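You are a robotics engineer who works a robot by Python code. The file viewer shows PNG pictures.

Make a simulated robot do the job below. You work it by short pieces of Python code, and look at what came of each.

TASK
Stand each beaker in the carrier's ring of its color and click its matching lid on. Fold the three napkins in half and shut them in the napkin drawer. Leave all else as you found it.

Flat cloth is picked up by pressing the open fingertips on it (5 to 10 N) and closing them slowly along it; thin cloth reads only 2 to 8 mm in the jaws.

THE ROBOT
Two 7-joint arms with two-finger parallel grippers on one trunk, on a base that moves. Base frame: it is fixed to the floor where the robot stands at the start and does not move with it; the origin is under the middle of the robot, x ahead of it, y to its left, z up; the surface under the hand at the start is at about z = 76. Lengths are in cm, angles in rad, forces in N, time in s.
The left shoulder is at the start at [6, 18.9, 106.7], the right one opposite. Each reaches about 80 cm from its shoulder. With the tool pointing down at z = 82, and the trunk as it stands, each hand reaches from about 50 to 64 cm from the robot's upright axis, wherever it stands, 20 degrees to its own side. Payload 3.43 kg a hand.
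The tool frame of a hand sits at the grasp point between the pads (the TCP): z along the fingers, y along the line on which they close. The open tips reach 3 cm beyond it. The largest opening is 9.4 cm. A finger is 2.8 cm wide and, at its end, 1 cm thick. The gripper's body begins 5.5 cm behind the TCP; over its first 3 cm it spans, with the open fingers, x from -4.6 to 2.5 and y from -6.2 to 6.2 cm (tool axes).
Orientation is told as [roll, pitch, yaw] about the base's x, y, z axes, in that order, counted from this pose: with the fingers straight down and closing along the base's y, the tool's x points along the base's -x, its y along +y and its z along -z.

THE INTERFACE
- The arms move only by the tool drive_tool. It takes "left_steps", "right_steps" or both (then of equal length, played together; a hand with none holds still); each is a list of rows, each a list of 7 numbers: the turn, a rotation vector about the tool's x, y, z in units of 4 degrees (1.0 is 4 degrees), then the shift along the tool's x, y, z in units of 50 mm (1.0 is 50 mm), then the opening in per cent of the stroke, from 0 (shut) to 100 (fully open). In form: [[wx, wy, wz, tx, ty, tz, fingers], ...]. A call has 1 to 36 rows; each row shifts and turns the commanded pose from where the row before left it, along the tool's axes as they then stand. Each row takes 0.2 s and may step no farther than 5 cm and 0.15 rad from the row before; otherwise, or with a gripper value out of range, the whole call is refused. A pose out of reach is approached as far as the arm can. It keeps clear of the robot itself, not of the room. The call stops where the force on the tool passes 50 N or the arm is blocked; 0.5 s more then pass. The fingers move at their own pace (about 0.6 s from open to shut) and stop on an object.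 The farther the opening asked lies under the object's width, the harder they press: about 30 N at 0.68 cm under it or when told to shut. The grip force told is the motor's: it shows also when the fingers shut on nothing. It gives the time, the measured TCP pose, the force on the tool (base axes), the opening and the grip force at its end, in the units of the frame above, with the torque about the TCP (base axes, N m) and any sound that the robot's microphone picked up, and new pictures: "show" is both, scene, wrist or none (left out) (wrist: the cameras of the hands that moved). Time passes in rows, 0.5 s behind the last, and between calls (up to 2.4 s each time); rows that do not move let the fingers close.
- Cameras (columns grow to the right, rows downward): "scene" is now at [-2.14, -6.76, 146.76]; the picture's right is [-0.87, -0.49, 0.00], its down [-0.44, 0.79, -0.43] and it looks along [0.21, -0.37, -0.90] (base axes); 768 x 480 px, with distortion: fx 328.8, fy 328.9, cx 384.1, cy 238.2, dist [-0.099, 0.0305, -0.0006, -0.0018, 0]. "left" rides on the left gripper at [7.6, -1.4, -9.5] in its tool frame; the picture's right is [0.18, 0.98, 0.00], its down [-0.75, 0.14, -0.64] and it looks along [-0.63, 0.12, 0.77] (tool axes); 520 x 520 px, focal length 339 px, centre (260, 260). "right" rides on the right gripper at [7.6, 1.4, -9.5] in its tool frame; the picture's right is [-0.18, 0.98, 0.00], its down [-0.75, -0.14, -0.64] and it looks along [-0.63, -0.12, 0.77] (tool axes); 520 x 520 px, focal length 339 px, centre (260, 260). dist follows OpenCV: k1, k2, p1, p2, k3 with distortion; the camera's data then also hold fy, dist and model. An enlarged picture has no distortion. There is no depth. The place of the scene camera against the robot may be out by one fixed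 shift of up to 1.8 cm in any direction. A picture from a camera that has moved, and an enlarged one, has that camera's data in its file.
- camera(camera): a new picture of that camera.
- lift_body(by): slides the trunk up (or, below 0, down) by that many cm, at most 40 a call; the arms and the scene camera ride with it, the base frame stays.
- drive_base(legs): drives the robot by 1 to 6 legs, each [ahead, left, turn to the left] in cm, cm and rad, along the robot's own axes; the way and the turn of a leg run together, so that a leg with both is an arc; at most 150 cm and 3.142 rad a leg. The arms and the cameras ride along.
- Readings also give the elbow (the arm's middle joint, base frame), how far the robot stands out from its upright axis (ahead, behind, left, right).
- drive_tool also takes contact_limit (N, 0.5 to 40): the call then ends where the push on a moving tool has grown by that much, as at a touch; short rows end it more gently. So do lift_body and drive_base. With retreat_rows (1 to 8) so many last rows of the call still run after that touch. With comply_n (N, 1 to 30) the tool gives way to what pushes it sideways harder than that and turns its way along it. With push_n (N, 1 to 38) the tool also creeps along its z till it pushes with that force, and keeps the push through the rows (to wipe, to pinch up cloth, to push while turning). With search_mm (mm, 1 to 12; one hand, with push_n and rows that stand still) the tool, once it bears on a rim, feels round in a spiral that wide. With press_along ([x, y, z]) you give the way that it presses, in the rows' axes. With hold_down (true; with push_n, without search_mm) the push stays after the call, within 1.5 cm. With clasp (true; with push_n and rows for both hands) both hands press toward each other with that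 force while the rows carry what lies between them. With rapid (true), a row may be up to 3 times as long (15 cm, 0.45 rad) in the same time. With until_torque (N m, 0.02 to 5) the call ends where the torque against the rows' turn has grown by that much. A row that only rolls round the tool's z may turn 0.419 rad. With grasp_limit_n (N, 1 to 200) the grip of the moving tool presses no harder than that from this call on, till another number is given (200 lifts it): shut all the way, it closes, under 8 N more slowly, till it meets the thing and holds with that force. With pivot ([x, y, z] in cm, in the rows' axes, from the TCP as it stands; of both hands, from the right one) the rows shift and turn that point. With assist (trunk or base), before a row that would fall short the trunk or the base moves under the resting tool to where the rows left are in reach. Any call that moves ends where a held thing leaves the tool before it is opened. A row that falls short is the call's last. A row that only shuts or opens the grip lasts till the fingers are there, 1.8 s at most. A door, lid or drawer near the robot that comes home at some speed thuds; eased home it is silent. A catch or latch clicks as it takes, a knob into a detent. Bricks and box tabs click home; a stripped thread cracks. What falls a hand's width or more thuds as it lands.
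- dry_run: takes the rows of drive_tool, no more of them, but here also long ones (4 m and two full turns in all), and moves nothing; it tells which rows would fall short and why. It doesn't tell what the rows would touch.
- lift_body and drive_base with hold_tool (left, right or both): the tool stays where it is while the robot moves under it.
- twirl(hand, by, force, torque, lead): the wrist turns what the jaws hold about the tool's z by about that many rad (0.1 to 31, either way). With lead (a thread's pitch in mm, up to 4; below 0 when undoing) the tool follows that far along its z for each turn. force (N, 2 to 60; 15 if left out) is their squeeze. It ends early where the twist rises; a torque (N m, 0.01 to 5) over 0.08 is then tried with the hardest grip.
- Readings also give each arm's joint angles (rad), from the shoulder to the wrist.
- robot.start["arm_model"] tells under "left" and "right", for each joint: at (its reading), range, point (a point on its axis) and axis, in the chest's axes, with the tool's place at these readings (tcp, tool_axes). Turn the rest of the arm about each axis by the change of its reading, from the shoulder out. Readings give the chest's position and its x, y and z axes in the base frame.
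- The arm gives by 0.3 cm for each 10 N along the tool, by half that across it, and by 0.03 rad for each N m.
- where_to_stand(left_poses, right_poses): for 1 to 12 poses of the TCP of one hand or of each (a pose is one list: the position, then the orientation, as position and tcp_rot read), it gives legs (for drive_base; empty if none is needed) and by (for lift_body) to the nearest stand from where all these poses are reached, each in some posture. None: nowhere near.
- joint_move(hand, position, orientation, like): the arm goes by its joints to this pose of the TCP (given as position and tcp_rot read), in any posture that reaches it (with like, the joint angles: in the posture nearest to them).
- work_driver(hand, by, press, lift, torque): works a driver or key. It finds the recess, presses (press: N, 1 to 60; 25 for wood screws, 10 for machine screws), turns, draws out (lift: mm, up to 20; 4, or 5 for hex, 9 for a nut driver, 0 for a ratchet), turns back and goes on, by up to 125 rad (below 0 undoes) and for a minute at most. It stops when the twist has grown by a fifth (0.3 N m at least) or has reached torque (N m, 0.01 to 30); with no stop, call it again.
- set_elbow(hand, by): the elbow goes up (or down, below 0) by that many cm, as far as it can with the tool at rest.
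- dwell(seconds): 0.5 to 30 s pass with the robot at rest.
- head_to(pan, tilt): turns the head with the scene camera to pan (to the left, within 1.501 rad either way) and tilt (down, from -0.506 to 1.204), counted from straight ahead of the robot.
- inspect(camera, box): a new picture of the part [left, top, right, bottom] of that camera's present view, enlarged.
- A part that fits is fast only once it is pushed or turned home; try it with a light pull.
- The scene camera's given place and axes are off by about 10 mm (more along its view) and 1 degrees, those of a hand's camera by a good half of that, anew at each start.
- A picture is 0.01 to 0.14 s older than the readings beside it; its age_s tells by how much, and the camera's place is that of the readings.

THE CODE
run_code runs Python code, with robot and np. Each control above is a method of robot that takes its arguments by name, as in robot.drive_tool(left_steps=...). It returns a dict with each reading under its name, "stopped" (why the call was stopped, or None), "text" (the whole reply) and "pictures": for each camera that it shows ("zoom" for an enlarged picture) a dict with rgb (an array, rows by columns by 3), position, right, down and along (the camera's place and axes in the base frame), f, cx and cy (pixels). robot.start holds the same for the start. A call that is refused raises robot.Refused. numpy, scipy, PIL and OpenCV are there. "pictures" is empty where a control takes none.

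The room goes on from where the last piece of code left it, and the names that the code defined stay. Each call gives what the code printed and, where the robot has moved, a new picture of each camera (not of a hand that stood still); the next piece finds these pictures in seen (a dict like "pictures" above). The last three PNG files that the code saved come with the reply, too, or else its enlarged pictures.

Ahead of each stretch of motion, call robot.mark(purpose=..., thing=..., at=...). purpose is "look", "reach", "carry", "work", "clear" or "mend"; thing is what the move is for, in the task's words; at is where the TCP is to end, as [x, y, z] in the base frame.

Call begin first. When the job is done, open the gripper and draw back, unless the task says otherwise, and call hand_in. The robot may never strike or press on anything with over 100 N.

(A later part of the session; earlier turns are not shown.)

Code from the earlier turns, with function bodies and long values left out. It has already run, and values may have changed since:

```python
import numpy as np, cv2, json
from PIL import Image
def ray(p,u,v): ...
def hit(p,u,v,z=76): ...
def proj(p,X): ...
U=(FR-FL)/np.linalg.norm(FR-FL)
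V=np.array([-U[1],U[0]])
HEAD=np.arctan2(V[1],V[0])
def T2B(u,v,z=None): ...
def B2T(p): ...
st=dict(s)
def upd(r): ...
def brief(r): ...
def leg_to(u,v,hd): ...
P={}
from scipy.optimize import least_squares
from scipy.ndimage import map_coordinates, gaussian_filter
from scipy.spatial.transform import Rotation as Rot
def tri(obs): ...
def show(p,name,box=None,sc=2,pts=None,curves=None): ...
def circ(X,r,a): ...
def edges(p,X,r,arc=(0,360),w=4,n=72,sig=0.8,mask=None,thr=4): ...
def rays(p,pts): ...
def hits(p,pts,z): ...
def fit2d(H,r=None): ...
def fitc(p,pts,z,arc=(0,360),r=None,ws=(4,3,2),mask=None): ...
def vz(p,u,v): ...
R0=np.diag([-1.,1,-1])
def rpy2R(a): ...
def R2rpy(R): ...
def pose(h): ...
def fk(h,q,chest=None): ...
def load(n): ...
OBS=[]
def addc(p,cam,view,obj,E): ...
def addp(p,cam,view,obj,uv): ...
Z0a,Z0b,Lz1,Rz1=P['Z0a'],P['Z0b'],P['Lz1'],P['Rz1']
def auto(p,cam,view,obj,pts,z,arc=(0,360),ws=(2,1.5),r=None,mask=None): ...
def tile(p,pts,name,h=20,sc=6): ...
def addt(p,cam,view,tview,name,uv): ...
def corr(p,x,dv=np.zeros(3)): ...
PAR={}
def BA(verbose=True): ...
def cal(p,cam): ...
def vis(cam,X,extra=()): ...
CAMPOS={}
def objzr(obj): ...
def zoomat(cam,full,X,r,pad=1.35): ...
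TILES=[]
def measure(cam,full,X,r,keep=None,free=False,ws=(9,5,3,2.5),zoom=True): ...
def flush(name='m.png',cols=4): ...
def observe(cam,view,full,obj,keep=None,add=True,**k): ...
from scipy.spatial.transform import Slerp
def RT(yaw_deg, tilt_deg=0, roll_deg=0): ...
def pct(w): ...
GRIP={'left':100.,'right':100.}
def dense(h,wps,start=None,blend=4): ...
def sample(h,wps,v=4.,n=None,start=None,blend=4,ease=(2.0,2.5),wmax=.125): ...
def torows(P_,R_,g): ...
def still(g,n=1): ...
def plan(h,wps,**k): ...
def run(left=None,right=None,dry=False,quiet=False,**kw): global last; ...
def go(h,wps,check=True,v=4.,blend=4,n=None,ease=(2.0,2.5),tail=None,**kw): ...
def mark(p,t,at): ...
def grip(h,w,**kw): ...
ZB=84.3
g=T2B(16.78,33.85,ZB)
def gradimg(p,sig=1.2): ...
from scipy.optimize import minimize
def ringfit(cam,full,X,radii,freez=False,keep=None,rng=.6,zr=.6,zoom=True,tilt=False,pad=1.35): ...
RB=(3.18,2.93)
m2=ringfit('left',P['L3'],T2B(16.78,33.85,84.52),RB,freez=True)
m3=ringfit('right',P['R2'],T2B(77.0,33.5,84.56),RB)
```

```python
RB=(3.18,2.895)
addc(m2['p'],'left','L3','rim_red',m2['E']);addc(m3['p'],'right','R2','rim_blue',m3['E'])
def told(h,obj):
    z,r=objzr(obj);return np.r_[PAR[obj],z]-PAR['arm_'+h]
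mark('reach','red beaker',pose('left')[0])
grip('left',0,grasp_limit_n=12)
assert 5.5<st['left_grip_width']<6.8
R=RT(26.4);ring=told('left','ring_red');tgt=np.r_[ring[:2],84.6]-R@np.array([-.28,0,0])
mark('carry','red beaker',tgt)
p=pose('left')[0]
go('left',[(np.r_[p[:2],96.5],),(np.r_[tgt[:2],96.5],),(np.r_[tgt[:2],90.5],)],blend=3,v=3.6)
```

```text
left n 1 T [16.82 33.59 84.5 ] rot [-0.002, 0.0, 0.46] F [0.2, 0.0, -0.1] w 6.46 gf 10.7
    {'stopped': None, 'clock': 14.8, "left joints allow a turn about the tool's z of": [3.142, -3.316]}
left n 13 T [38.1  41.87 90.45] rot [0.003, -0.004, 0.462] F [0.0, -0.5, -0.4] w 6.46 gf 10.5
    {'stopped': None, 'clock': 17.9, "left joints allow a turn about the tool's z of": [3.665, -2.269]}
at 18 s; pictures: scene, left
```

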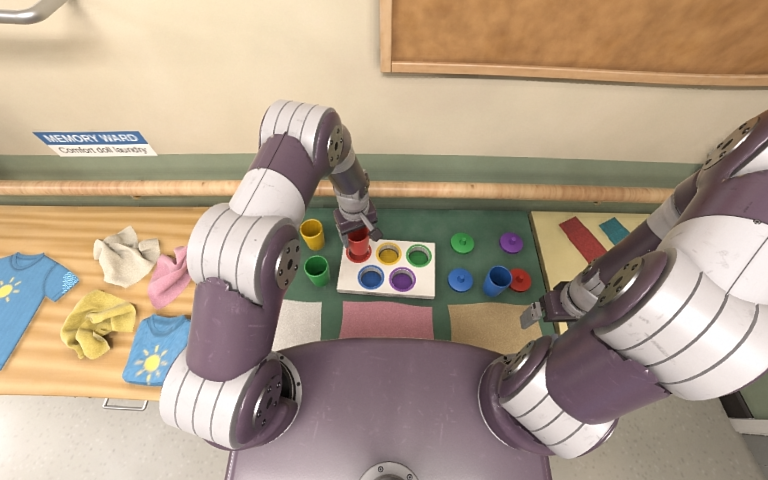

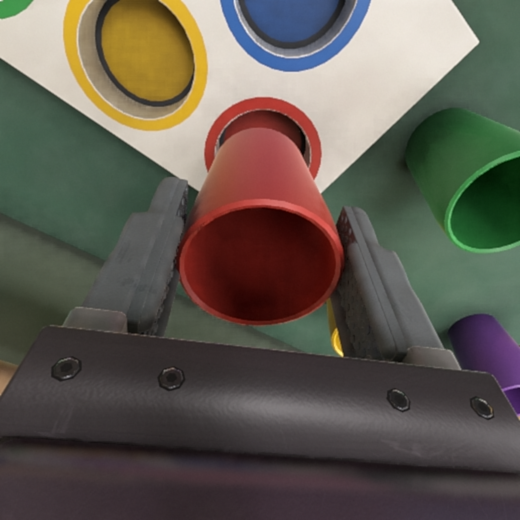

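```python
P['L4']=seen['left'];t,R=pose('left')
RR=(3.77,3.095)
cp=cal(P['L4'],'left')['position']
def notbeaker(H,t=t,cp=cp):
    # ray must pass the held beaker's cone
    zs=np.linspace(t[2]-8.8,t[2]+.3,12);pts=cp+(H-cp)*((zs-cp[2])/(H[2]-cp[2]))[:,None]
    return np.all(np.linalg.norm(pts[:,:2]-t[:2],axis=1)>np.linspace(3.,3.6,12))
for o in('ring_red','ring_yellow','ring_blue'):
    print(o,B2T(told('left',o)));m=ringfit('left',P['L4'],told('left',o),RR,keep=notbeaker);addc(m['p'],'left','L4',o,m['E'])
m=ringfit('left',P['L4'],t+R@[-.3,0,0.1],RB,freez=True,tilt=True)
m=ringfit('left',P['L4'],told('left','rim_green'),RB);addc(m['p'],'left','L4','rim_green',m['E'])
flush(cols=5)
BA()
```

```text
ring_red [37.91 42.09 79.25]
left T [37.57 42.33 79.25] in tool [-0.6   0.24 11.2 ] n [37, 20] e 0.012 radii [3.775, 3.082] 
ring_yellow [46.7  41.65 79.25]
left T [46.32 41.83 79.25] in tool [ 3.75 -7.37 11.16] n [53, 53] e 0.020 radii [3.744, 3.09] 
ring_blue [41.91 34.08 79.25]
left T [41.58 34.33 79.25] in tool [ 8.35  0.22 11.16] n [32, 28] e 0.014 radii [3.757, 3.108] 
left T [37.95 42.15 90.38] in tool [-0.32  0.01  0.07] n [56, 72] e 0.008 radii [3.194, 2.889] tilt [-0.17  0.37]
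left T [26.99 34.83 84.52] in tool [ 1.37 13.06  5.97] n [40, 40] e 0.012 radii [3.189, 2.882] 
cam_scene [ 0.61 -0.37 -0.97] [-0.65  0.16  1.1 ] +- [0.07 0.1  0.12] [0.2  0.19 0.28]
cam_left [ 0.   -0.08  0.09] [-0.03 -0.31 -0.44] +- [0.08 0.11 0.11] [0.03 0.11 0.14]
cam_right [-0.12  0.57  0.38] [-0.41  0.14  0.24] +- [0.16 0.17 0.12] [0.03 0.11 0.13]
zt [76.07] +- [0.24]
h [8.53 3.31 1.24 8.9 ] +- [0.1  0.11 0.1  0.4 ]
r [3.19 3.76 3.55] +- [0.01 0.01 0.01]
scr [ 2.49  2.15  3.9  -6.42] +- [0.09 0.02 0.04 0.14]
tip [1.36 4.8  2.99] +- [0.12 0.05 0.08]
v_S1 [ 0.04 -0.   -0.04] +- [0.07 0.07 0.08]
rim_red [16.96 34.26] +- [0.16 0.18]
rim_green [27.38 35.06] +- [0.16 0.17]
rim_yellow [24.34 46.84] +- [0.17 0.19]
rim_purple [ 6.37 45.41] +- [0.18 0.2 ]
rim_blue [76.78 33.47] +- [0.18 0.19]
ring_red [38.01 42.61] +- [0.16 0.18]
ring_yellow [46.78 42.22] +- [0.17 0.18]
ring_green [55.58 41.85] +- [0.17 0.18]
ring_blue [42.06 34.64] +- [0.16 0.17]
ring_purple [50.84 34.25] +- [0.16 0.17]
lid_green [69.31 47.82] +- [0.2 0.2]
lid_purple [84.75 48.42] +- [0.21 0.23]
lid_blue [67.71 35.53] +- [0.18 0.19]
lid_red [85.02 35.9 ] +- [0.19 0.22]
lid_yellow [ 6.73 33.58] +- [0.17 0.2 ]
v_S0 [-0.05  0.03  0.03] +- [0.1  0.09 0.08]
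v_L1 [0.07 0.02 0.01] +- [0.07 0.06 0.06]
arm_left [ 0.   -0.43  0.13] +- [0.14 0.19 0.18]
v_R1 [ 0.01 -0.   -0.01] +- [0.08 0.08 0.08]
arm_right [-0.09  0.03 -0.09] +- [0.17 0.18 0.17]
v_L0 [-0.04 -0.1  -0.1 ] +- [0.1  0.1  0.13]
brk [39.13 55.51 87.81] +- [0.42 0.28 0.44]
v_L2 [ 0.06  0.05 -0.02] +- [0.06 0.06 0.06]
v_R2 [-0.03  0.01 -0.01] +- [0.08 0.07 0.08]
v_S2 [ 0.02  0.01 -0.  ] +- [0.08 0.07 0.08]
v_L3 [-0.    0.04  0.07] +- [0.06 0.06 0.07]
v_L4 [-0.09 -0.1   0.05] +- [0.08 0.09 0.07]
worst [(np.float64(0.6), 'S0', 'wBR'), (np.float64(0.6), 'S1', 'tanBR'), (np.float64(0.7), 'L1', "('L1', 'f-')"), (np.float64(0.7), 'L1', "('L1', 's+2')"), (np.float64(0.8), 'L3', 'rim_red'), (np.float64(1.5), 'R1', "('R1', 'f+')")]
at 18 s; pictures: m.png
```

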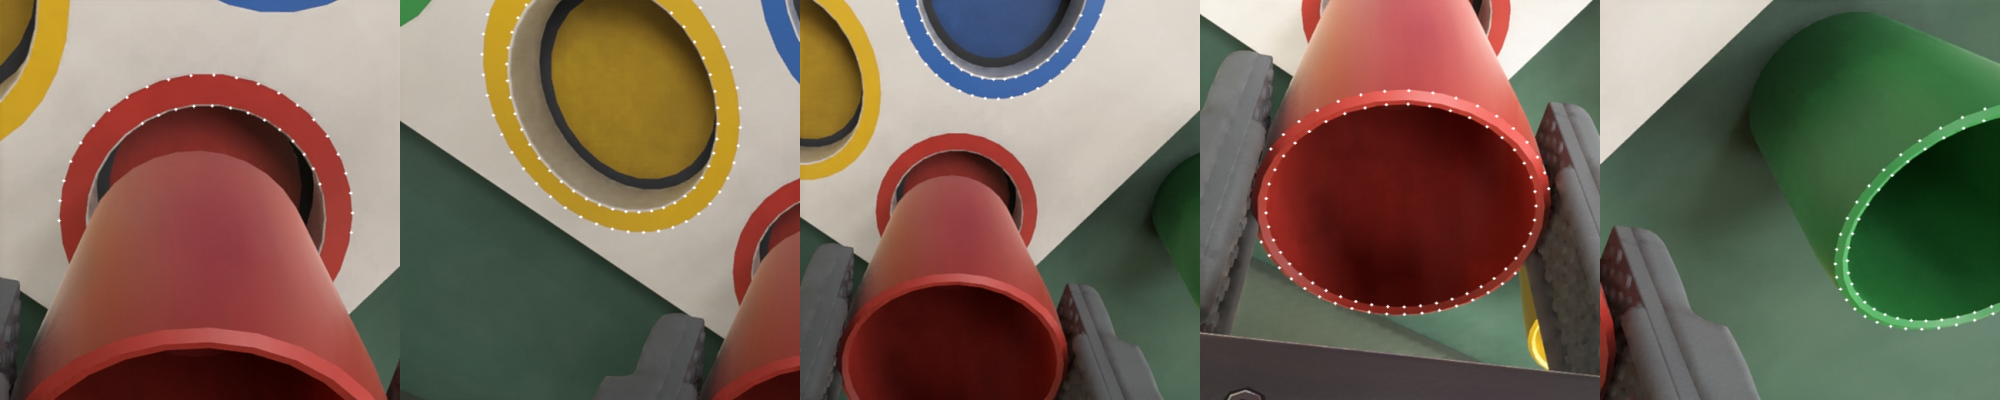

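```python
RB=(3.19,2.89);RR=(3.76,3.09)
mr=ringfit('left',P['L4'],told('left','ring_red'),RR,keep=notbeaker)
mb=ringfit('left',P['L4'],t+R@[-.3,0,0.1],RB,freez=True);TILES.clear()
d=mr['X']-mb['X'];d[2]=0;print(d)
R=RT(26.4)
go('left',[(np.r_[(t+d)[:2],88.3],R),(np.r_[(t+d)[:2],85.8],)],v=2.,check=False)
p=pose('left')[0]
go('left',[(np.r_[(t+d)[:2],84.0],)],v=.4,ease=(.5,.5),contact_limit=3.5,check=False)
```

```text
left T [37.49 42.45 79.25] in tool [-0.74  0.25 11.21] n [36, 1] e 0.004 radii [3.759, 3.066] 
left T [37.89 42.26 90.44] in tool [-0.45  0.02  0.01] n [54, 72] e 0.007 radii [3.195, 2.888] 
[0.34 0.27 0.  ]
left n 4 T [37.7  42.09 85.76] rot [-0.002, 0.002, 0.46] F [0.0, -0.1, -0.6] w 6.46 gf 11.0
    {'stopped': None, 'clock': 19.0, "left joints allow a turn about the tool's z of": [3.665, -2.269]}
left n 5 T [37.67 42.1  85.21] rot [-0.002, 0.002, 0.462] F [-0.2, 0.0, -0.7] w 6.44 gf 10.4
    {'stopped': "stopped in row 4 (left hand): the force on the tool changed by as much as was asked; the commanded pose now lies on the row's line, as far along as the tool got", 'clock': 20.2, "left joints allow a turn about the tool's z of": [3.665, -2.269], 'stopped in row 4 (left hand)': "the force on the tool changed by as much as was asked; the commanded pose now lies on the row's line, as far along as the tool got"}
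at 20 s; pictures: scene, left, 049_zoom.png, 050_zoom.png
```

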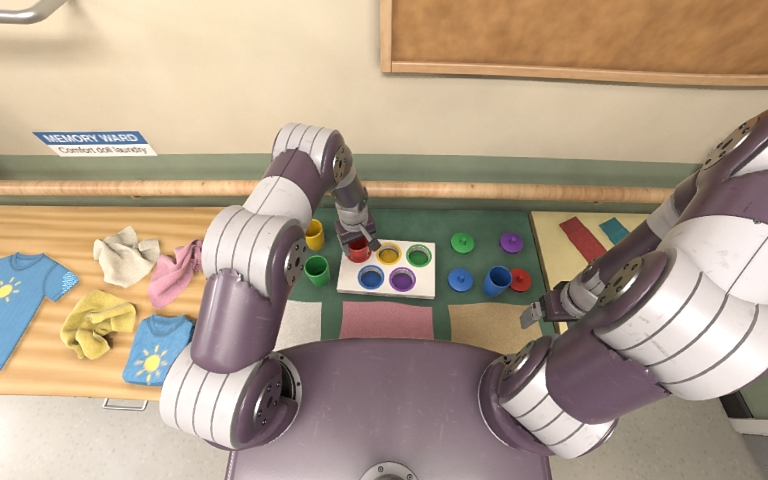

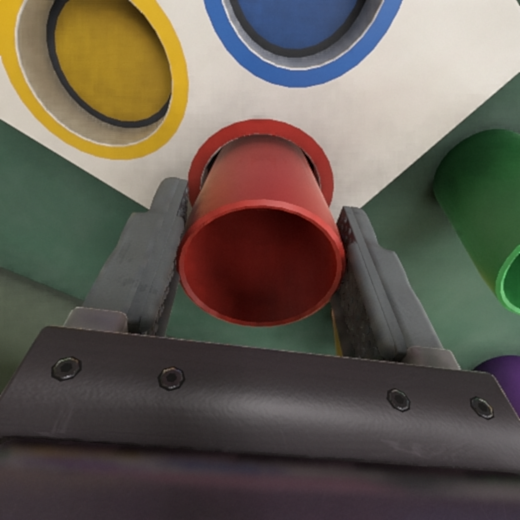

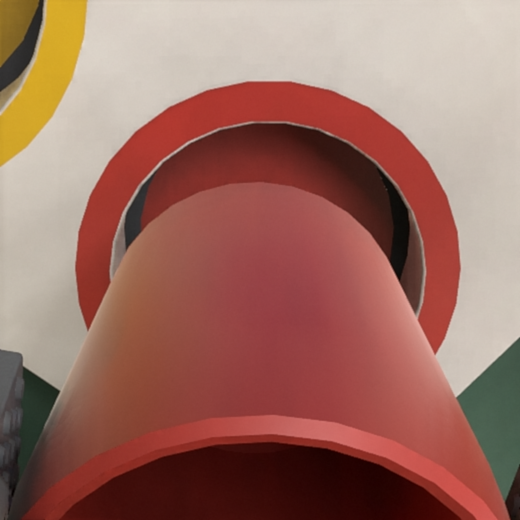

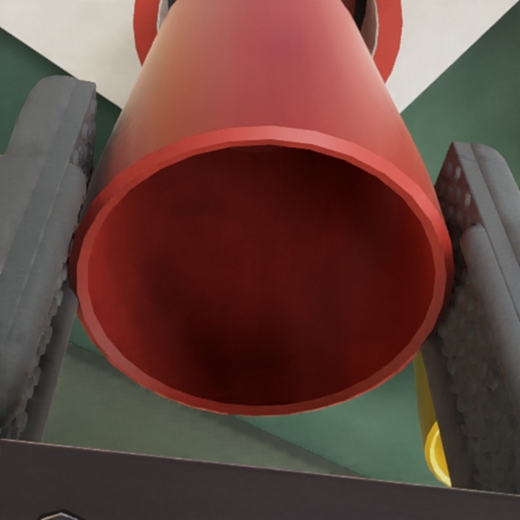

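```python
def railedges(p,cols):
    im=p['rgb'].astype(float);out=[]
    for c in cols:
        col=im[:,c-1:c+2].mean(1);m=gaussian_filter(col[:,0]-col[:,1],1.)>9
        g=np.abs(np.gradient(gaussian_filter(col[:,0],1.)))
        # the wooden run that is bordered by green on both sides
        idx=np.flatnonzero(np.diff(m.astype(int)))
        for a,b in zip(idx[:-1],idx[1:]):
            if m[a+1] and 35<b-a<110 and a>8:
                out+= [(c,a-3+np.argmax(g[a-3:a+5])),(c,b-3+np.argmax(g[b-3:b+5]))];break
    return np.array(out,float)
Zr2=robot.inspect(camera='scene',box=[390,150,550,230])['pictures']['zoom']
sets=[(Z0a,railedges(Z0a,range(10,260,12))),(P['Zr'],railedges(P['Zr'],range(10,760,40))),(Zr2,railedges(Zr2,range(10,760,40)))]
def rres(x):
    a=T2B(47,x[0],x[1]);dv=np.r_[U+x[3]*V,0];out=[]
    for p,E in sets:
        q=cal(p,'scene');d=rays(q,E);n=np.cross(d,dv);n/=np.linalg.norm(n,axis=1)[:,None];out.append(abs(n@(a-q['position']))-x[2])
    return np.concatenate(out)
o=least_squares(rres,[55.5,92,2.2,0],loss='cauchy',f_scale=.05);print(o.x.round(3).tolist(),np.median(abs(o.fun)),[len(e) for _,e in sets],np.sqrt(np.diag(np.linalg.inv(o.jac.T@o.jac)))*.05)
show(Z0a,'a.png',sc=1,pts=sets[0][1])
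for nm,(u,v) in dict(BL=(236,207),BR=(528,211)).items():print(nm,B2T(hit(cal(P['S2'],'scene'),u,v,76.07)))
```

```text
[55.087, 93.009, 2.177, 0.018] 0.017533888328711722 [42, 38, 38] [0.07 0.07 0.01 0.  ]
BL [-4.68 59.71 76.07]
BR [92.97 61.45 76.07]
at 20 s; pictures: a.png
```

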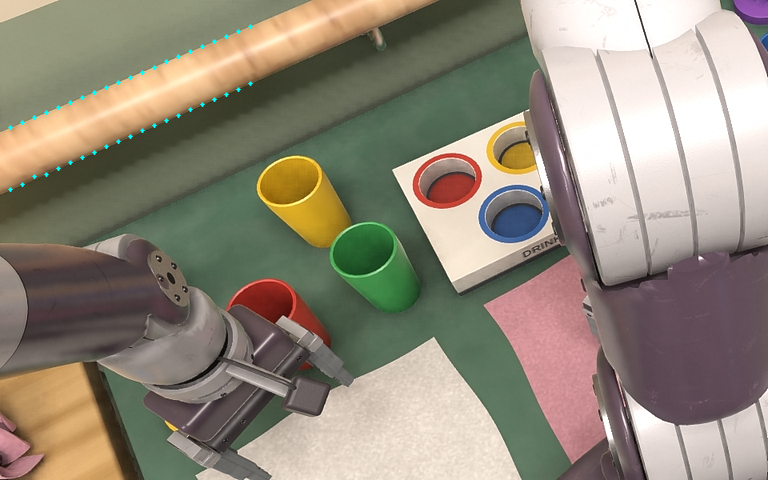

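```python
PLACED={'red':pose('left')[0]+pose('left')[1]@mb['tool']}
p=pose('left')[0]
mark('clear','red beaker',p+[0,0,6])
grip('left',7.7,quiet=True)
g=told('left','rim_yellow');print(B2T(g));g[2]=84.4
mark('reach','yellow beaker',g)
Ry=RT(0,10)
go('left',[(np.r_[p[:2],91.5],),(np.r_[g[:2]-1.0*V,91.5],Ry,pct(8.3)),(g,)],blend=3,v=3.5)
P['L5']=last['pictures']['left'] if 'left' in last['pictures'] else robot.camera(camera='left')['pictures']['left']
m=ringfit('left',P['L5'],told('left','rim_yellow'),RB,freez=True);flush()
```

```text
[23.96 46.66 84.47]
left n 10 T [23.91 46.72 84.35] rot [0.0, -0.178, -0.006] F [0.1, -0.1, 0.0] w 8.14 gf 0.0
    {'stopped': None, 'clock': 23.3, "left joints allow a turn about the tool's z of": [2.793, -3.316]}
left T [23.93 46.7  84.39] in tool [ 0.01 -0.03 -0.04] n [71, 72] e 0.005 radii [3.192, 2.888]
at 23 s; pictures: scene, left, m.png
```

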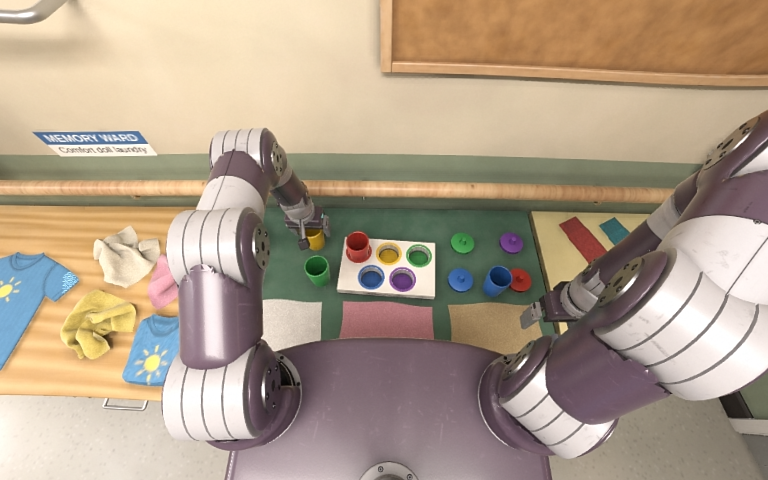

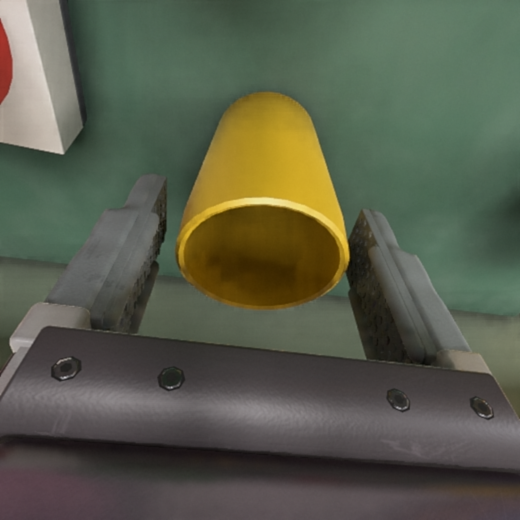

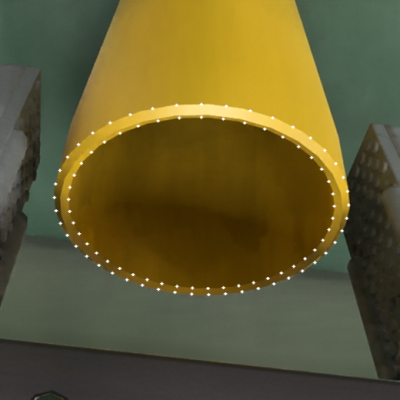

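```python
addc(m['p'],'left','L5','rim_yellow',m['E'])
VN=[6]
def place_beaker(h,col,Rp,off,via=None,zc=97.):
    mark('reach',col+' beaker',pose(h)[0])
    grip(h,0,grasp_limit_n=12)
    assert 5.9<st[h+'_grip_width']<6.8
    p=pose(h)[0];zg=p[2]
    ring=told(h,'ring_'+col)+ROFF[h];tgt=np.r_[ring[:2],zg+.7]-Rp@np.array([off[0],0,0])*[1,1,0]
    mark('carry',col+' beaker',tgt)
    go(h,[(np.r_[p[:2],zc],)]+(via or [])+[(np.r_[tgt[:2],zc],Rp),(np.r_[tgt[:2],89.3],)],blend=3,v=3.8)
    full=robot.camera(camera=h)['pictures'][h];t,R=pose(h);cp=cal(full,h)['position']
    def nb(H):
        zs=np.linspace(t[2]-8.8,t[2]+.3,12);pts=cp+(H-cp)*((zs-cp[2])/(H[2]-cp[2]))[:,None]
        ok=np.all(np.linalg.norm(pts[:,:2]-t[:2],axis=1)>np.linspace(3.,3.6,12))
        zs=np.linspace(79.3,85.3,8);pts=cp+(H-cp)*((zs-cp[2])/(H[2]-cp[2]))[:,None]
        return ok and all(np.all(np.linalg.norm(pts[:,:2]-X[:2],axis=1)>3.4) for X in PLACED.values())
    mr=ringfit(h,full,ring,RR,keep=nb,rng=.5);mb=ringfit(h,full,t+R@off,RB,freez=True,tilt=True)
    d=mr['X']-mb['X'];d[2]=0;print('correction',d)
    assert np.linalg.norm(d)<.7 and mr['n'][0]>12 and np.abs(mb['tilt']).max()<3
    VN[0]+=1;addc(mr['p'],h,h[0].upper()+str(VN[0]),'ring_'+col,mr['E'])
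    go(h,[(np.r_[(t+d)[:2],88.2],Rp),(np.r_[(t+d)[:2],zg+1.2],)],v=2.,check=False,quiet=True)
    r=go(h,[(np.r_[(t+d)[:2],zg-.1],)],v=.4,ease=(.5,.5),contact_limit=3.5,check=False)
    t,R=pose(h);PLACED[col]=t+R@mb['tool'];print('set at',B2T(PLACED[col]),'rise',t[2]-zg)
    assert abs(t[2]-zg-.7)<.4
ROFF={'left':np.r_[-.13*U+.03*V,0],'right':np.zeros(3)}
place_beaker('left','yellow',RT(26.4,10),m['tool']);flush()
```

```text
left n 1 T [23.94 46.63 84.4 ] rot [0.002, -0.173, -0.004] F [0.2, 0.0, -0.1] w 6.32 gf 11.5
    {'stopped': None, 'clock': 24.7, "left joints allow a turn about the tool's z of": [2.793, -3.316]}
left n 13 T [46.24 42.12 89.38] rot [-0.003, -0.177, 0.46] F [0.4, 0.2, -0.5] w 6.32 gf 11.1
    {'stopped': None, 'clock': 28.1, "left joints allow a turn about the tool's z of": [4.363, -1.745]}
left T [46.23 42.14 79.25] in tool [1.76 0.03 9.98] n [41, 34] e 0.010 radii [3.764, 3.078] 
left T [46.21 42.13 89.35] in tool [-0.01  0.02  0.03] n [51, 72] e 0.005 radii [3.2, 2.885] tilt [-0.08  0.71]
correction [ 0.01 -0.02  0.  ]
left n 4 T [46.19 42.19 85.19] rot [-0.003, -0.177, 0.46] F [0.6, -0.3, -0.6] w 6.32 gf 11.5
    {'stopped': "stopped in row 3 (left hand): the force on the tool changed by as much as was asked; the commanded pose now lies on the row's line, as far along as the tool got", 'clock': 30.4, "left joints allow a turn about the tool's z of": [4.538, -1.745], 'stopped in row 3 (left hand)': "the force on the tool changed by as much as was asked; the commanded pose now lies on the row's line, as far along as the tool got"}
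set at [46.17 42.19 85.16] rise 0.789999999999992
at 30 s; pictures: scene, left, m.png
```

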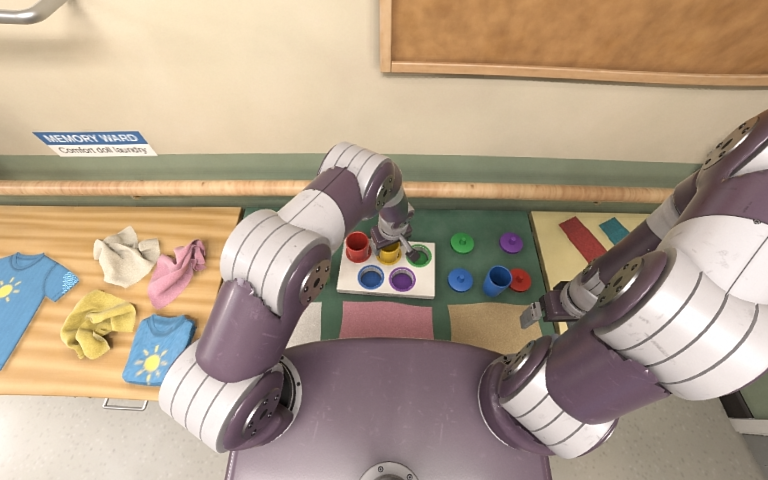

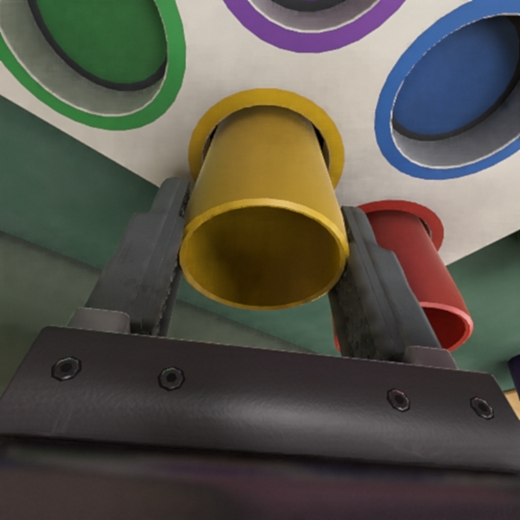

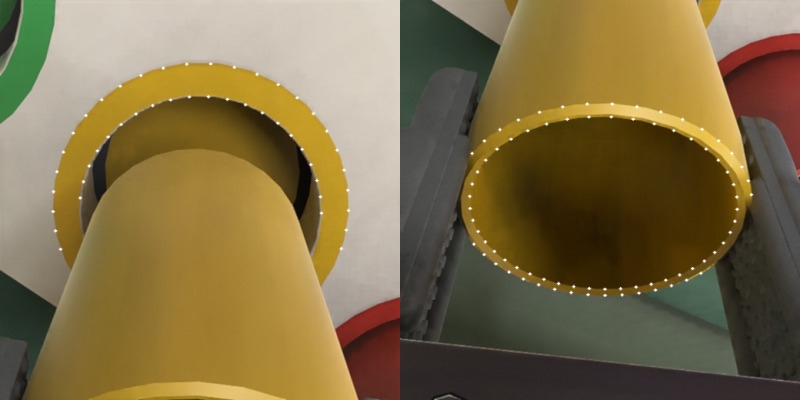

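```python
def fetch_beaker(h,prev,col,Rg,back=0.):
    p=pose(h)[0]
    if prev:
        mark('clear',prev+' beaker',p+[0,0,6]);grip(h,7.3,quiet=True)
    g=told(h,'rim_'+col);g[2]=84.4
    mark('reach',col+' beaker',g)
    go(h,[(np.r_[p[:2],91.8],),(np.r_[g[:2]-back*V,91.8],Rg,pct(8.3)),(g,)],blend=3,v=3.8)
    full=robot.camera(camera=h)['pictures'][h]
    m=ringfit(h,full,told(h,'rim_'+col),RB,freez=True)
    assert np.abs(m['tool']).max()<.5
    VN[0]+=1;addc(m['p'],h,h[0].upper()+str(VN[0]),'rim_'+col,m['E'])
    return m
m=fetch_beaker('left','yellow','green',RT(26.4,10))
place_beaker('left','green',RT(42,10),m['tool']);flush()
```

```text
left n 11 T [27.03 34.8  84.42] rot [0.002, -0.171, 0.462] F [0.0, -0.4, 0.0] w 8.33 gf 0.0
    {'stopped': None, 'clock': 33.5, "left joints allow a turn about the tool's z of": [6.283, -2.269]}
left T [26.92 34.94 84.44] in tool [-0.18  0.04  0.01] n [71, 72] e 0.006 radii [3.194, 2.885] 
left n 1 T [27.04 34.78 84.46] rot [0.005, -0.168, 0.46] F [0.0, -0.3, -0.3] w 6.41 gf 10.4
    {'stopped': None, 'clock': 35.1, "left joints allow a turn about the tool's z of": [6.283, -2.269]}
left n 14 T [55.2  41.55 89.35] rot [-0.002, -0.18, 0.733] F [-0.2, -0.1, -0.9] w 6.41 gf 10.9
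    {'stopped': None, 'clock': 38.3, "left joints allow a turn about the tool's z of": [4.538, -1.396]}
left T [54.97 41.84 79.25] in tool [ 1.45 -0.01 10.01] n [40, 29] e 0.010 radii [3.767, 3.077] 
left T [55.08 41.71 89.36] in tool [-0.19 -0.02  0.02] n [41, 70] e 0.005 radii [3.226, 2.907] tilt [-0.89  0.17]
correction [0.16 0.04 0.  ]
left n 4 T [55.09 41.63 85.18] rot [-0.002, -0.172, 0.734] F [-0.1, -0.3, 0.2] w 6.41 gf 10.5
    {'stopped': "stopped in row 3 (left hand): the force on the tool changed by as much as was asked; the commanded pose now lies on the row's line, as far along as the tool got", 'clock': 40.7, "left joints allow a turn about the tool's z of": [4.538, -1.396], 'stopped in row 3 (left hand)': "the force on the tool changed by as much as was asked; the commanded pose now lies on the row's line, as far along as the tool got"}
set at [54.98 41.78 85.19] rise 0.7200000000000131
at 41 s; pictures: scene, left, m.png
```

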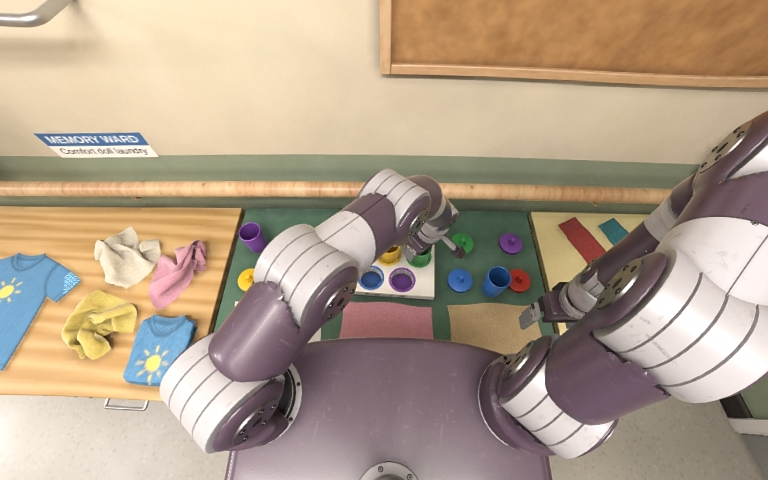

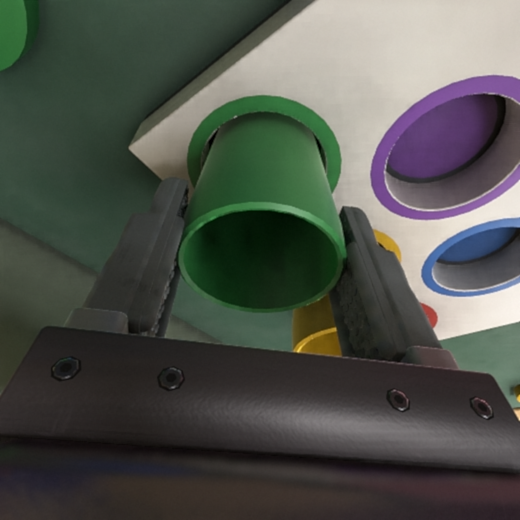

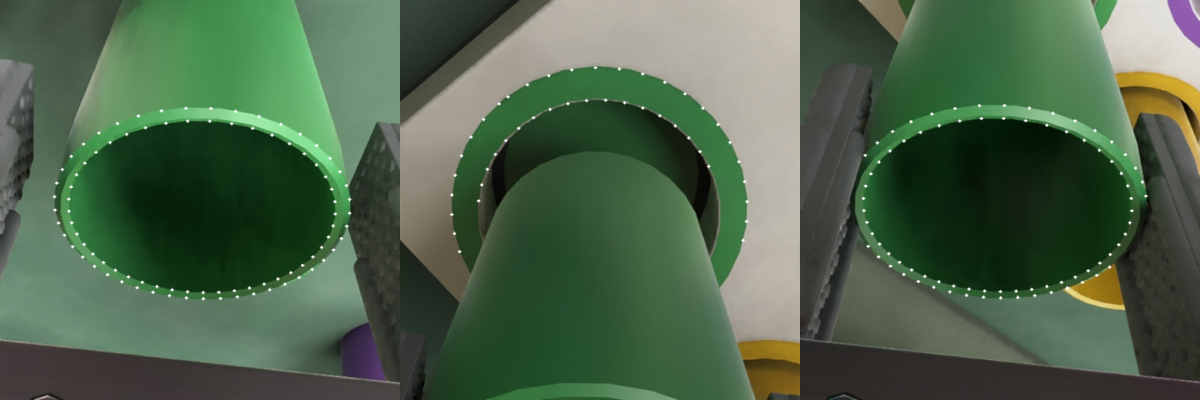

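```python
m=fetch_beaker('left','green','purple',RT(10,10),back=1.)
place_beaker('left','purple',RT(-3.6,10),m['tool']);flush()
```

```text
left n 18 T [ 6.03 45.18 84.28] rot [-0.001, -0.173, 0.179] F [0.2, -0.1, 0.0] w 8.21 gf 0.1
    {'stopped': None, 'clock': 45.8, "left joints allow a turn about the tool's z of": [2.443, -3.491]}
left T [ 5.98 45.3  84.36] in tool [-0.14  0.03 -0.06] n [72, 72] e 0.006 radii [3.193, 2.887] 
left n 1 T [ 6.07 45.22 84.28] rot [-0.002, -0.173, 0.172] F [0.1, 0.0, -0.1] w 6.39 gf 10.7
    {'stopped': None, 'clock': 47.2, "left joints allow a turn about the tool's z of": [2.443, -3.491]}
left n 19 T [50.28 33.99 89.26] rot [-0.002, -0.176, -0.056] F [-0.1, 0.1, -0.6] w 6.39 gf 11.1
    {'stopped': None, 'clock': 52.1, "left joints allow a turn about the tool's z of": [5.411, -2.094]}
left T [50.32 34.21 79.25] in tool [ 1.53 -0.    9.9 ] n [40, 31] e 0.010 radii [3.768, 3.072] 
left T [50.3  34.06 89.37] in tool [-0.09 -0.02 -0.09] n [53, 72] e 0.005 radii [3.202, 2.892] tilt [-0.13  0.24]
correction [ 0.13 -0.08  0.  ]
left n 4 T [50.29 34.08 85.09] rot [0.0, -0.174, -0.065] F [0.1, -0.4, -0.4] w 6.39 gf 11.7
    {'stopped': "stopped in row 3 (left hand): the force on the tool changed by as much as was asked; the commanded pose now lies on the row's line, as far along as the tool got", 'clock': 54.5, "left joints allow a turn about the tool's z of": [5.76, -2.269], 'stopped in row 3 (left hand)': "the force on the tool changed by as much as was asked; the commanded pose now lies on the row's line, as far along as the tool got"}
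set at [50.31 34.16 85.2 ] rise 0.8100000000000023
at 55 s; pictures: scene, left, m.png
```

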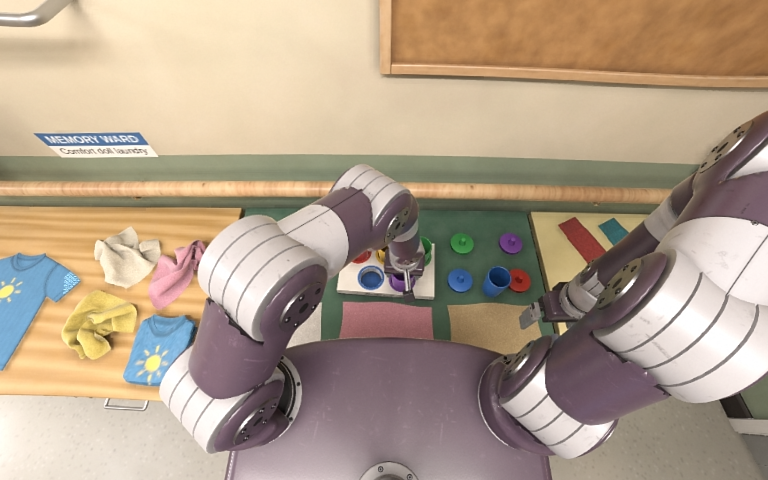

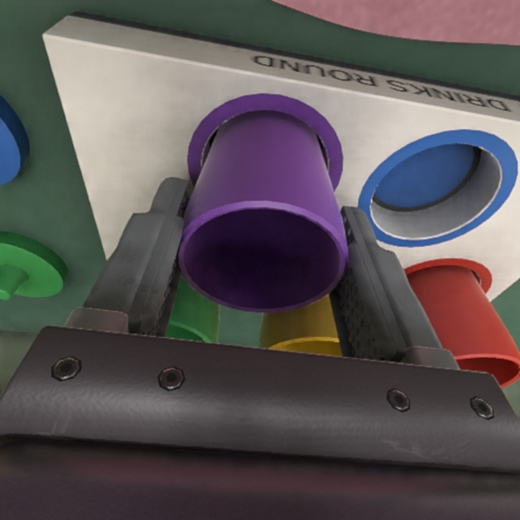

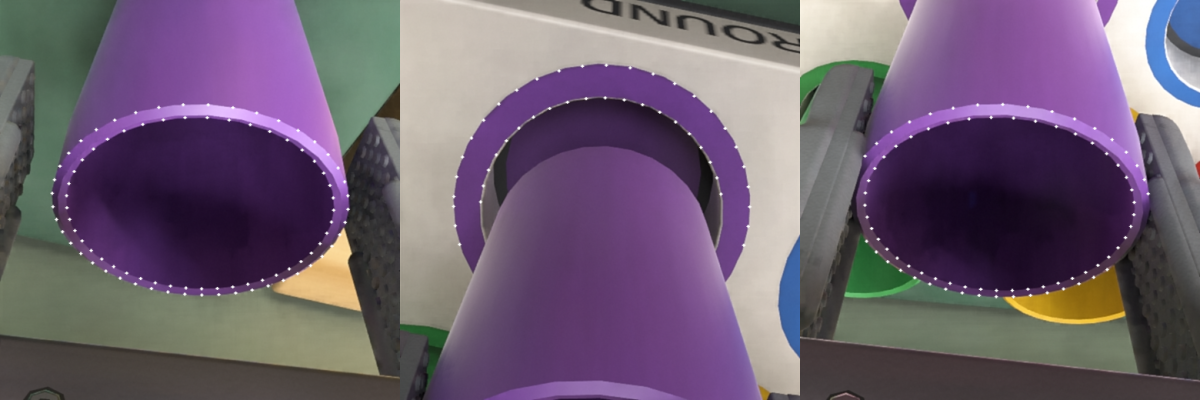

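```python
BA(False)
for k in('cam_left','cam_right','cam_scene','arm_left','arm_right','zt','h','r'):print(k,PAR[k] if not k.startswith('cam') else (np.degrees(PAR[k][:3]),PAR[k][3:]))
p=pose('left')[0]
mark('clear','purple beaker',p+[0,0,6]);grip('left',7.3,quiet=True)
gl=told('left','lid_yellow');gb=told('right','rim_blue');print(B2T(gl),B2T(gb));gb[2]=84.5
Lr=plan('left',[(np.r_[p[:2],91.8],),(np.r_[gl[:2]+4*U,91.8],RT(0,0),pct(4.5)),(np.r_[gl[:2],85.5],)],blend=[3,5],v=3.8)
Rr=plan('right',[(np.r_[gb[:2],92],RT(0,0),pct(8.3)),(gb,)],blend=4,v=3.,n=len(Lr))
mark('reach','blue beaker',gb)
assert run(Lr,Rr,dry=True)
run(Lr,Rr)
FULL={h:robot.camera(camera=h)['pictures'][h] for h in('left','right')}
m=ringfit('right',FULL['right'],told('right','rim_blue'),RB,freez=True)
ml=ringfit('left',FULL['left'],gl,(3.55,),freez=True);flush()
```

```text
worst [(np.float64(0.6), 'L1', "('L1', 's-2')"), (np.float64(0.6), 'S0', 'wBR'), (np.float64(0.6), 'S1', 'tanBR'), (np.float64(0.7), 'L1', "('L1', 'f-')"), (np.float64(0.8), 'L3', 'rim_red'), (np.float64(1.6), 'R1', "('R1', 'f+')")]
cam_left (array([ 0.01, -0.01,  0.07]), array([-0.05, -0.28, -0.47]))
cam_right (array([-0.09,  0.63,  0.34]), array([-0.42,  0.17,  0.21]))
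cam_scene (array([ 0.59, -0.41, -1.02]), array([-0.63,  0.12,  1.21]))
arm_left [-0.08 -0.45  0.14]
arm_right [ 0.    0.06 -0.11]
zt [76.13]
h [8.52 3.3  1.24 8.9 ]
r [3.18 3.75 3.54]
[ 6.31 33.41 77.22] [76.74 33.52 84.75]
dry: left hand would fall short: row 12, 13 (row 12: joint 5 at its end (1 is at the shoulder); short by 1.8 cm and 0.017 rad; another posture of the arm reaches the last pose; with assist the robot looks for a place from which the rows are in reach) {'left_steps': 16, 'right_steps': 16}
Traceback (most recent call last):
  File "code27", line 10, in <module>
    assert run(Lr,Rr,dry=True)
           ~~~^^^^^^^^^^^^^^^^
AssertionError
at 55 s; pictures: scene, left
```

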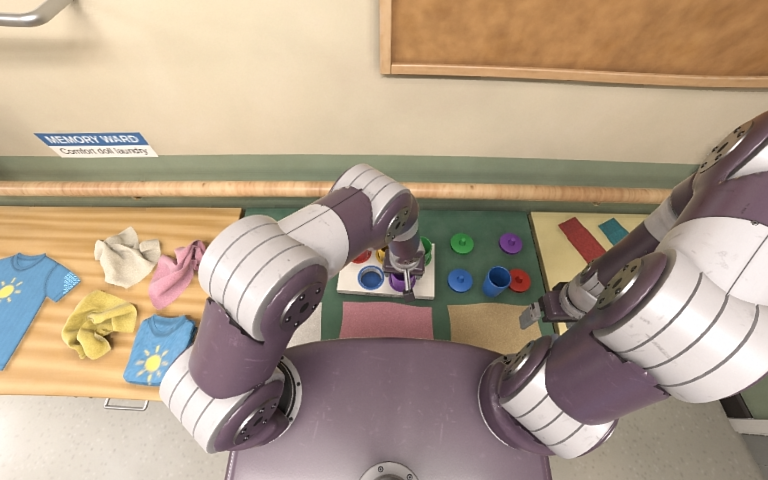

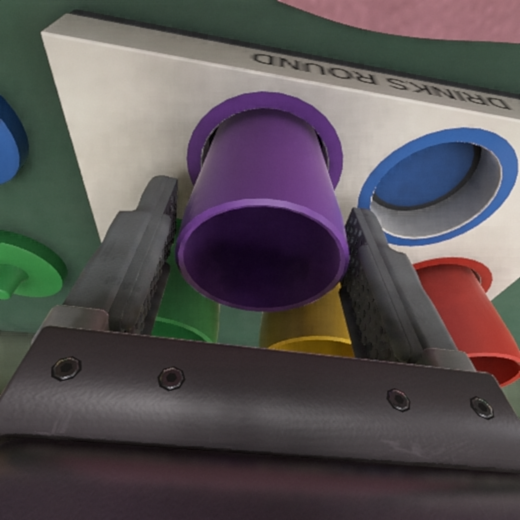

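```python
print(st['left_joint angles'],st['right_joint angles'],st['chest position'])
p=pose('left')[0]
V1={
'a':[(np.r_[p[:2],90.],),(np.r_[p[:2]-6*U,92],RT(0,0)),(np.r_[gl[:2]+4*U,91.8],RT(0,0),pct(4.5)),(np.r_[gl[:2],85.5],)],
'b':[(np.r_[p[:2],91.8],RT(-3.6,0)),(np.r_[gl[:2]+4*U,91.8],RT(0,0),pct(4.5)),(np.r_[gl[:2],85.5],)],
}
for k,w in V1.items():
    Lr=plan('left',w,blend=3,v=3.8);print(k);run(Lr,dry=True)
```

```text
[-0.635, 0.791, 0.918, 1.164, -0.654, 0.15, 1.196] [0.747, 0.328, 0.686, 2.155, 0.0, -0.031, -0.742] [1.26, -23.89, 124.9]
a
dry: every row is in reach {'left_steps': 16}
b
dry: every row is in reach {'left_steps': 16}
at 55 s; pictures: scene
```

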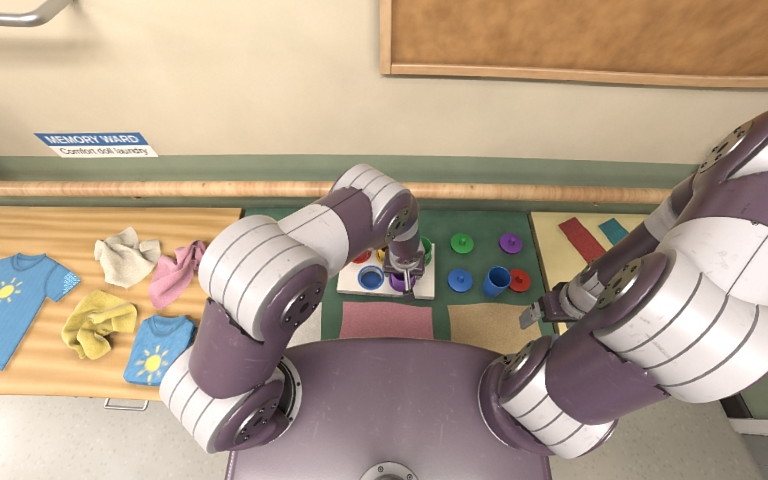

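```python
Lr=plan('left',V1['b'],blend=[3,5],v=3.8)
Rr=plan('right',[(np.r_[gb[:2],92],RT(0,0),pct(8.3)),(gb,)],blend=4,v=3.,n=len(Lr))
mark('reach','blue beaker',gb)
assert run(Lr,Rr,dry=True)
run(Lr,Rr)
FULL={h:robot.camera(camera=h)['pictures'][h] for h in('left','right')}
m=ringfit('right',FULL['right'],told('right','rim_blue'),RB,freez=True)
ml=ringfit('left',FULL['left'],gl,(3.55,),freez=True);flush()
print(st['left_joint angles'],st['right_joint angles'])
```

```text
dry: every row is in reach {'left_steps': 16, 'right_steps': 16}
left n 16 T [ 6.31 33.47 85.55] rot [0.003, 0.0, -0.007] F [0.1, 0.0, 0.0] w 4.49 gf 0.1
right n 16 T [76.61 33.39 84.58] rot [0.002, 0.003, -0.002] F [-0.2, -0.1, -0.1] w 8.4 gf 0.0
    {'stopped': None, 'clock': 59.7, "left joints allow a turn about the tool's z of": [2.269, -3.491], "right joints allow a turn about the tool's z of": [6.109, -5.411]}
right T [76.71 33.74 84.75] in tool [-0.35 -0.09 -0.17] n [54, 61] e 0.004 radii [3.191, 2.888] 
left T [ 6.39 33.4  77.12] in tool [ 0.07 -0.11  8.43] n [65] e 0.003 radii [3.549] 
[0.572, 1.012, 0.466, 1.415, -0.007, 0.243, -0.586] [0.332, 0.96, 0.536, 1.588, 0.033, 0.059, -0.347]
at 60 s; pictures: scene, right, left, m.png
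```

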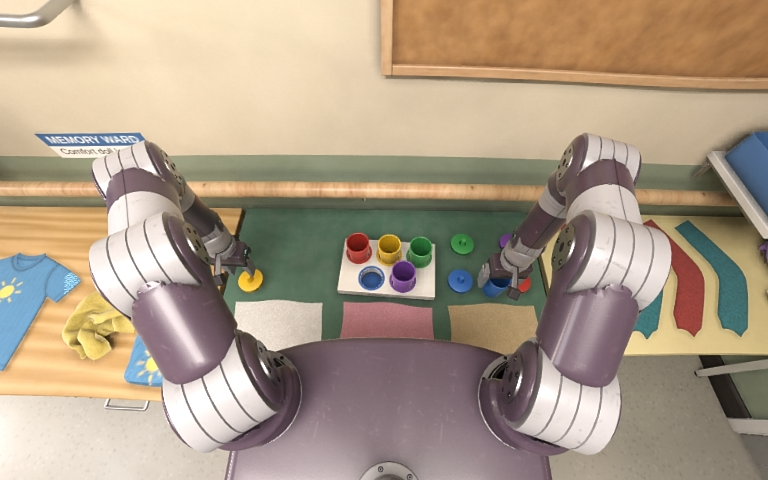

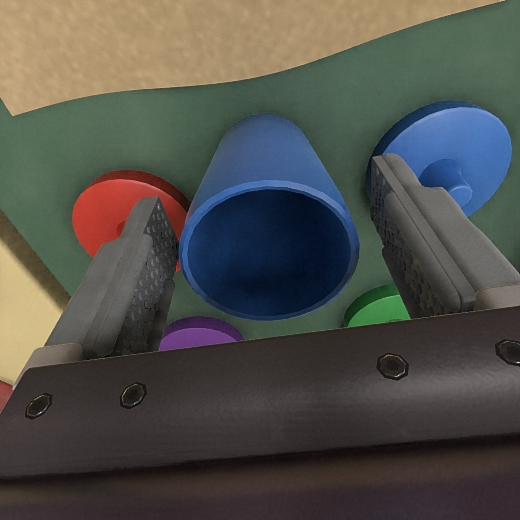

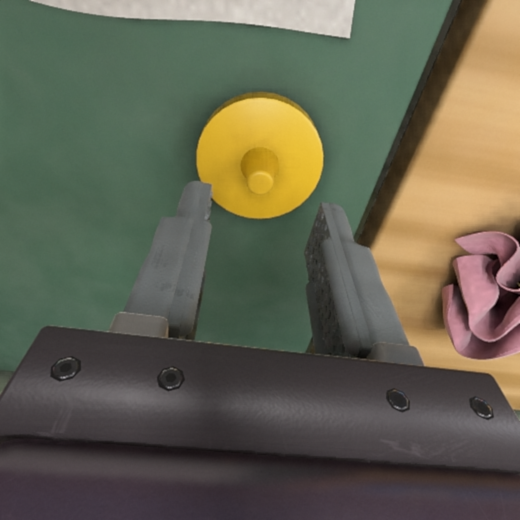

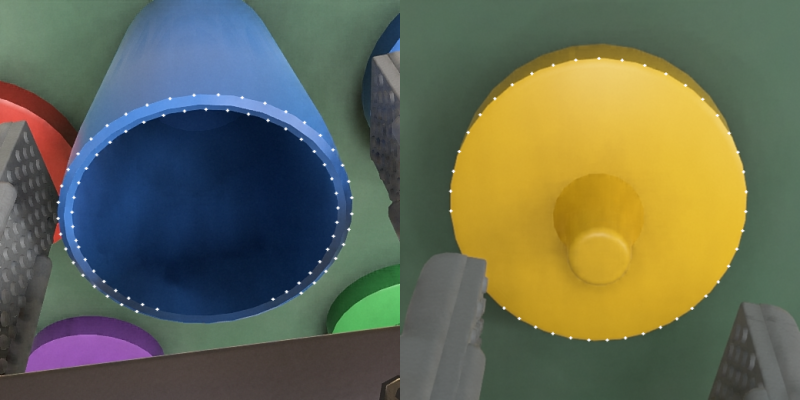

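```python
addc(m['p'],'right','R20','rim_blue',m['E']);addc(ml['p'],'left','L20','lid_yellow',ml['E'])
t,R=pose('right');cp=cal(FULL['right'],'right')['position']
def nb(H):
    zs=np.linspace(76,85,12);pts=cp+(H-cp)*((zs-cp[2])/(H[2]-cp[2]))[:,None]
    return np.all(np.linalg.norm(pts[:,:2]-m['X'][:2],axis=1)>np.linspace(2.8,3.4,12))
for o in('lid_red','lid_blue'):
    mm=ringfit('right',FULL['right'],told('right',o),(3.54,),keep=nb,rng=.36);addc(mm['p'],'right','R20',o,mm['E'])
VN[0]=21
place_beaker('right','blue',RT(26.4,0),m['tool']);flush(cols=4)
```

```text
right T [84.89 36.17 77.47] in tool [-2.81 -8.28  7.09] n [28] e 0.003 radii [3.539] 
right T [67.66 35.79 77.47] in tool [-2.41  8.95  7.12] n [33] e 0.004 radii [3.542] 
right n 1 T [76.63 33.39 84.61] rot [0.0, 0.003, -0.002] F [-0.4, 0.0, 0.0] w 6.44 gf 11.1
    {'stopped': None, 'clock': 61.1, "right joints allow a turn about the tool's z of": [6.109, -5.411]}
right n 16 T [42.25 34.35 89.34] rot [0.002, -0.004, 0.462] F [-0.4, -0.1, -0.1] w 6.44 gf 10.8
    {'stopped': None, 'clock': 65.3, "right joints allow a turn about the tool's z of": [2.793, -3.142]}
right T [41.59 34.91 79.53] in tool [-0.76  0.33  9.81] n [31, 6] e 0.006 radii [3.763, 3.054] 
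right T [42.04 34.66 89.54] in tool [-0.38  0.05 -0.2 ] n [39, 61] e 0.004 radii [3.204, 2.896] tilt [-0.6  0.2]
correction [0.42 0.3  0.  ]
right n 4 T [41.76 34.68 85.42] rot [-0.007, 0.002, 0.461] F [-0.3, 0.0, -0.4] w 6.44 gf 10.8
    {'stopped': "stopped in row 3 (right hand): the force on the tool changed by as much as was asked; the commanded pose now lies on the row's line, as far along as the tool got", 'clock': 67.5, "right joints allow a turn about the tool's z of": [2.793, -3.142], 'stopped in row 3 (right hand)': "the force on the tool changed by as much as was asked; the commanded pose now lies on the row's line, as far along as the tool got"}
set at [41.55 34.99 85.62] rise 0.8100000000000023
at 68 s; pictures: scene, right, m.png
```

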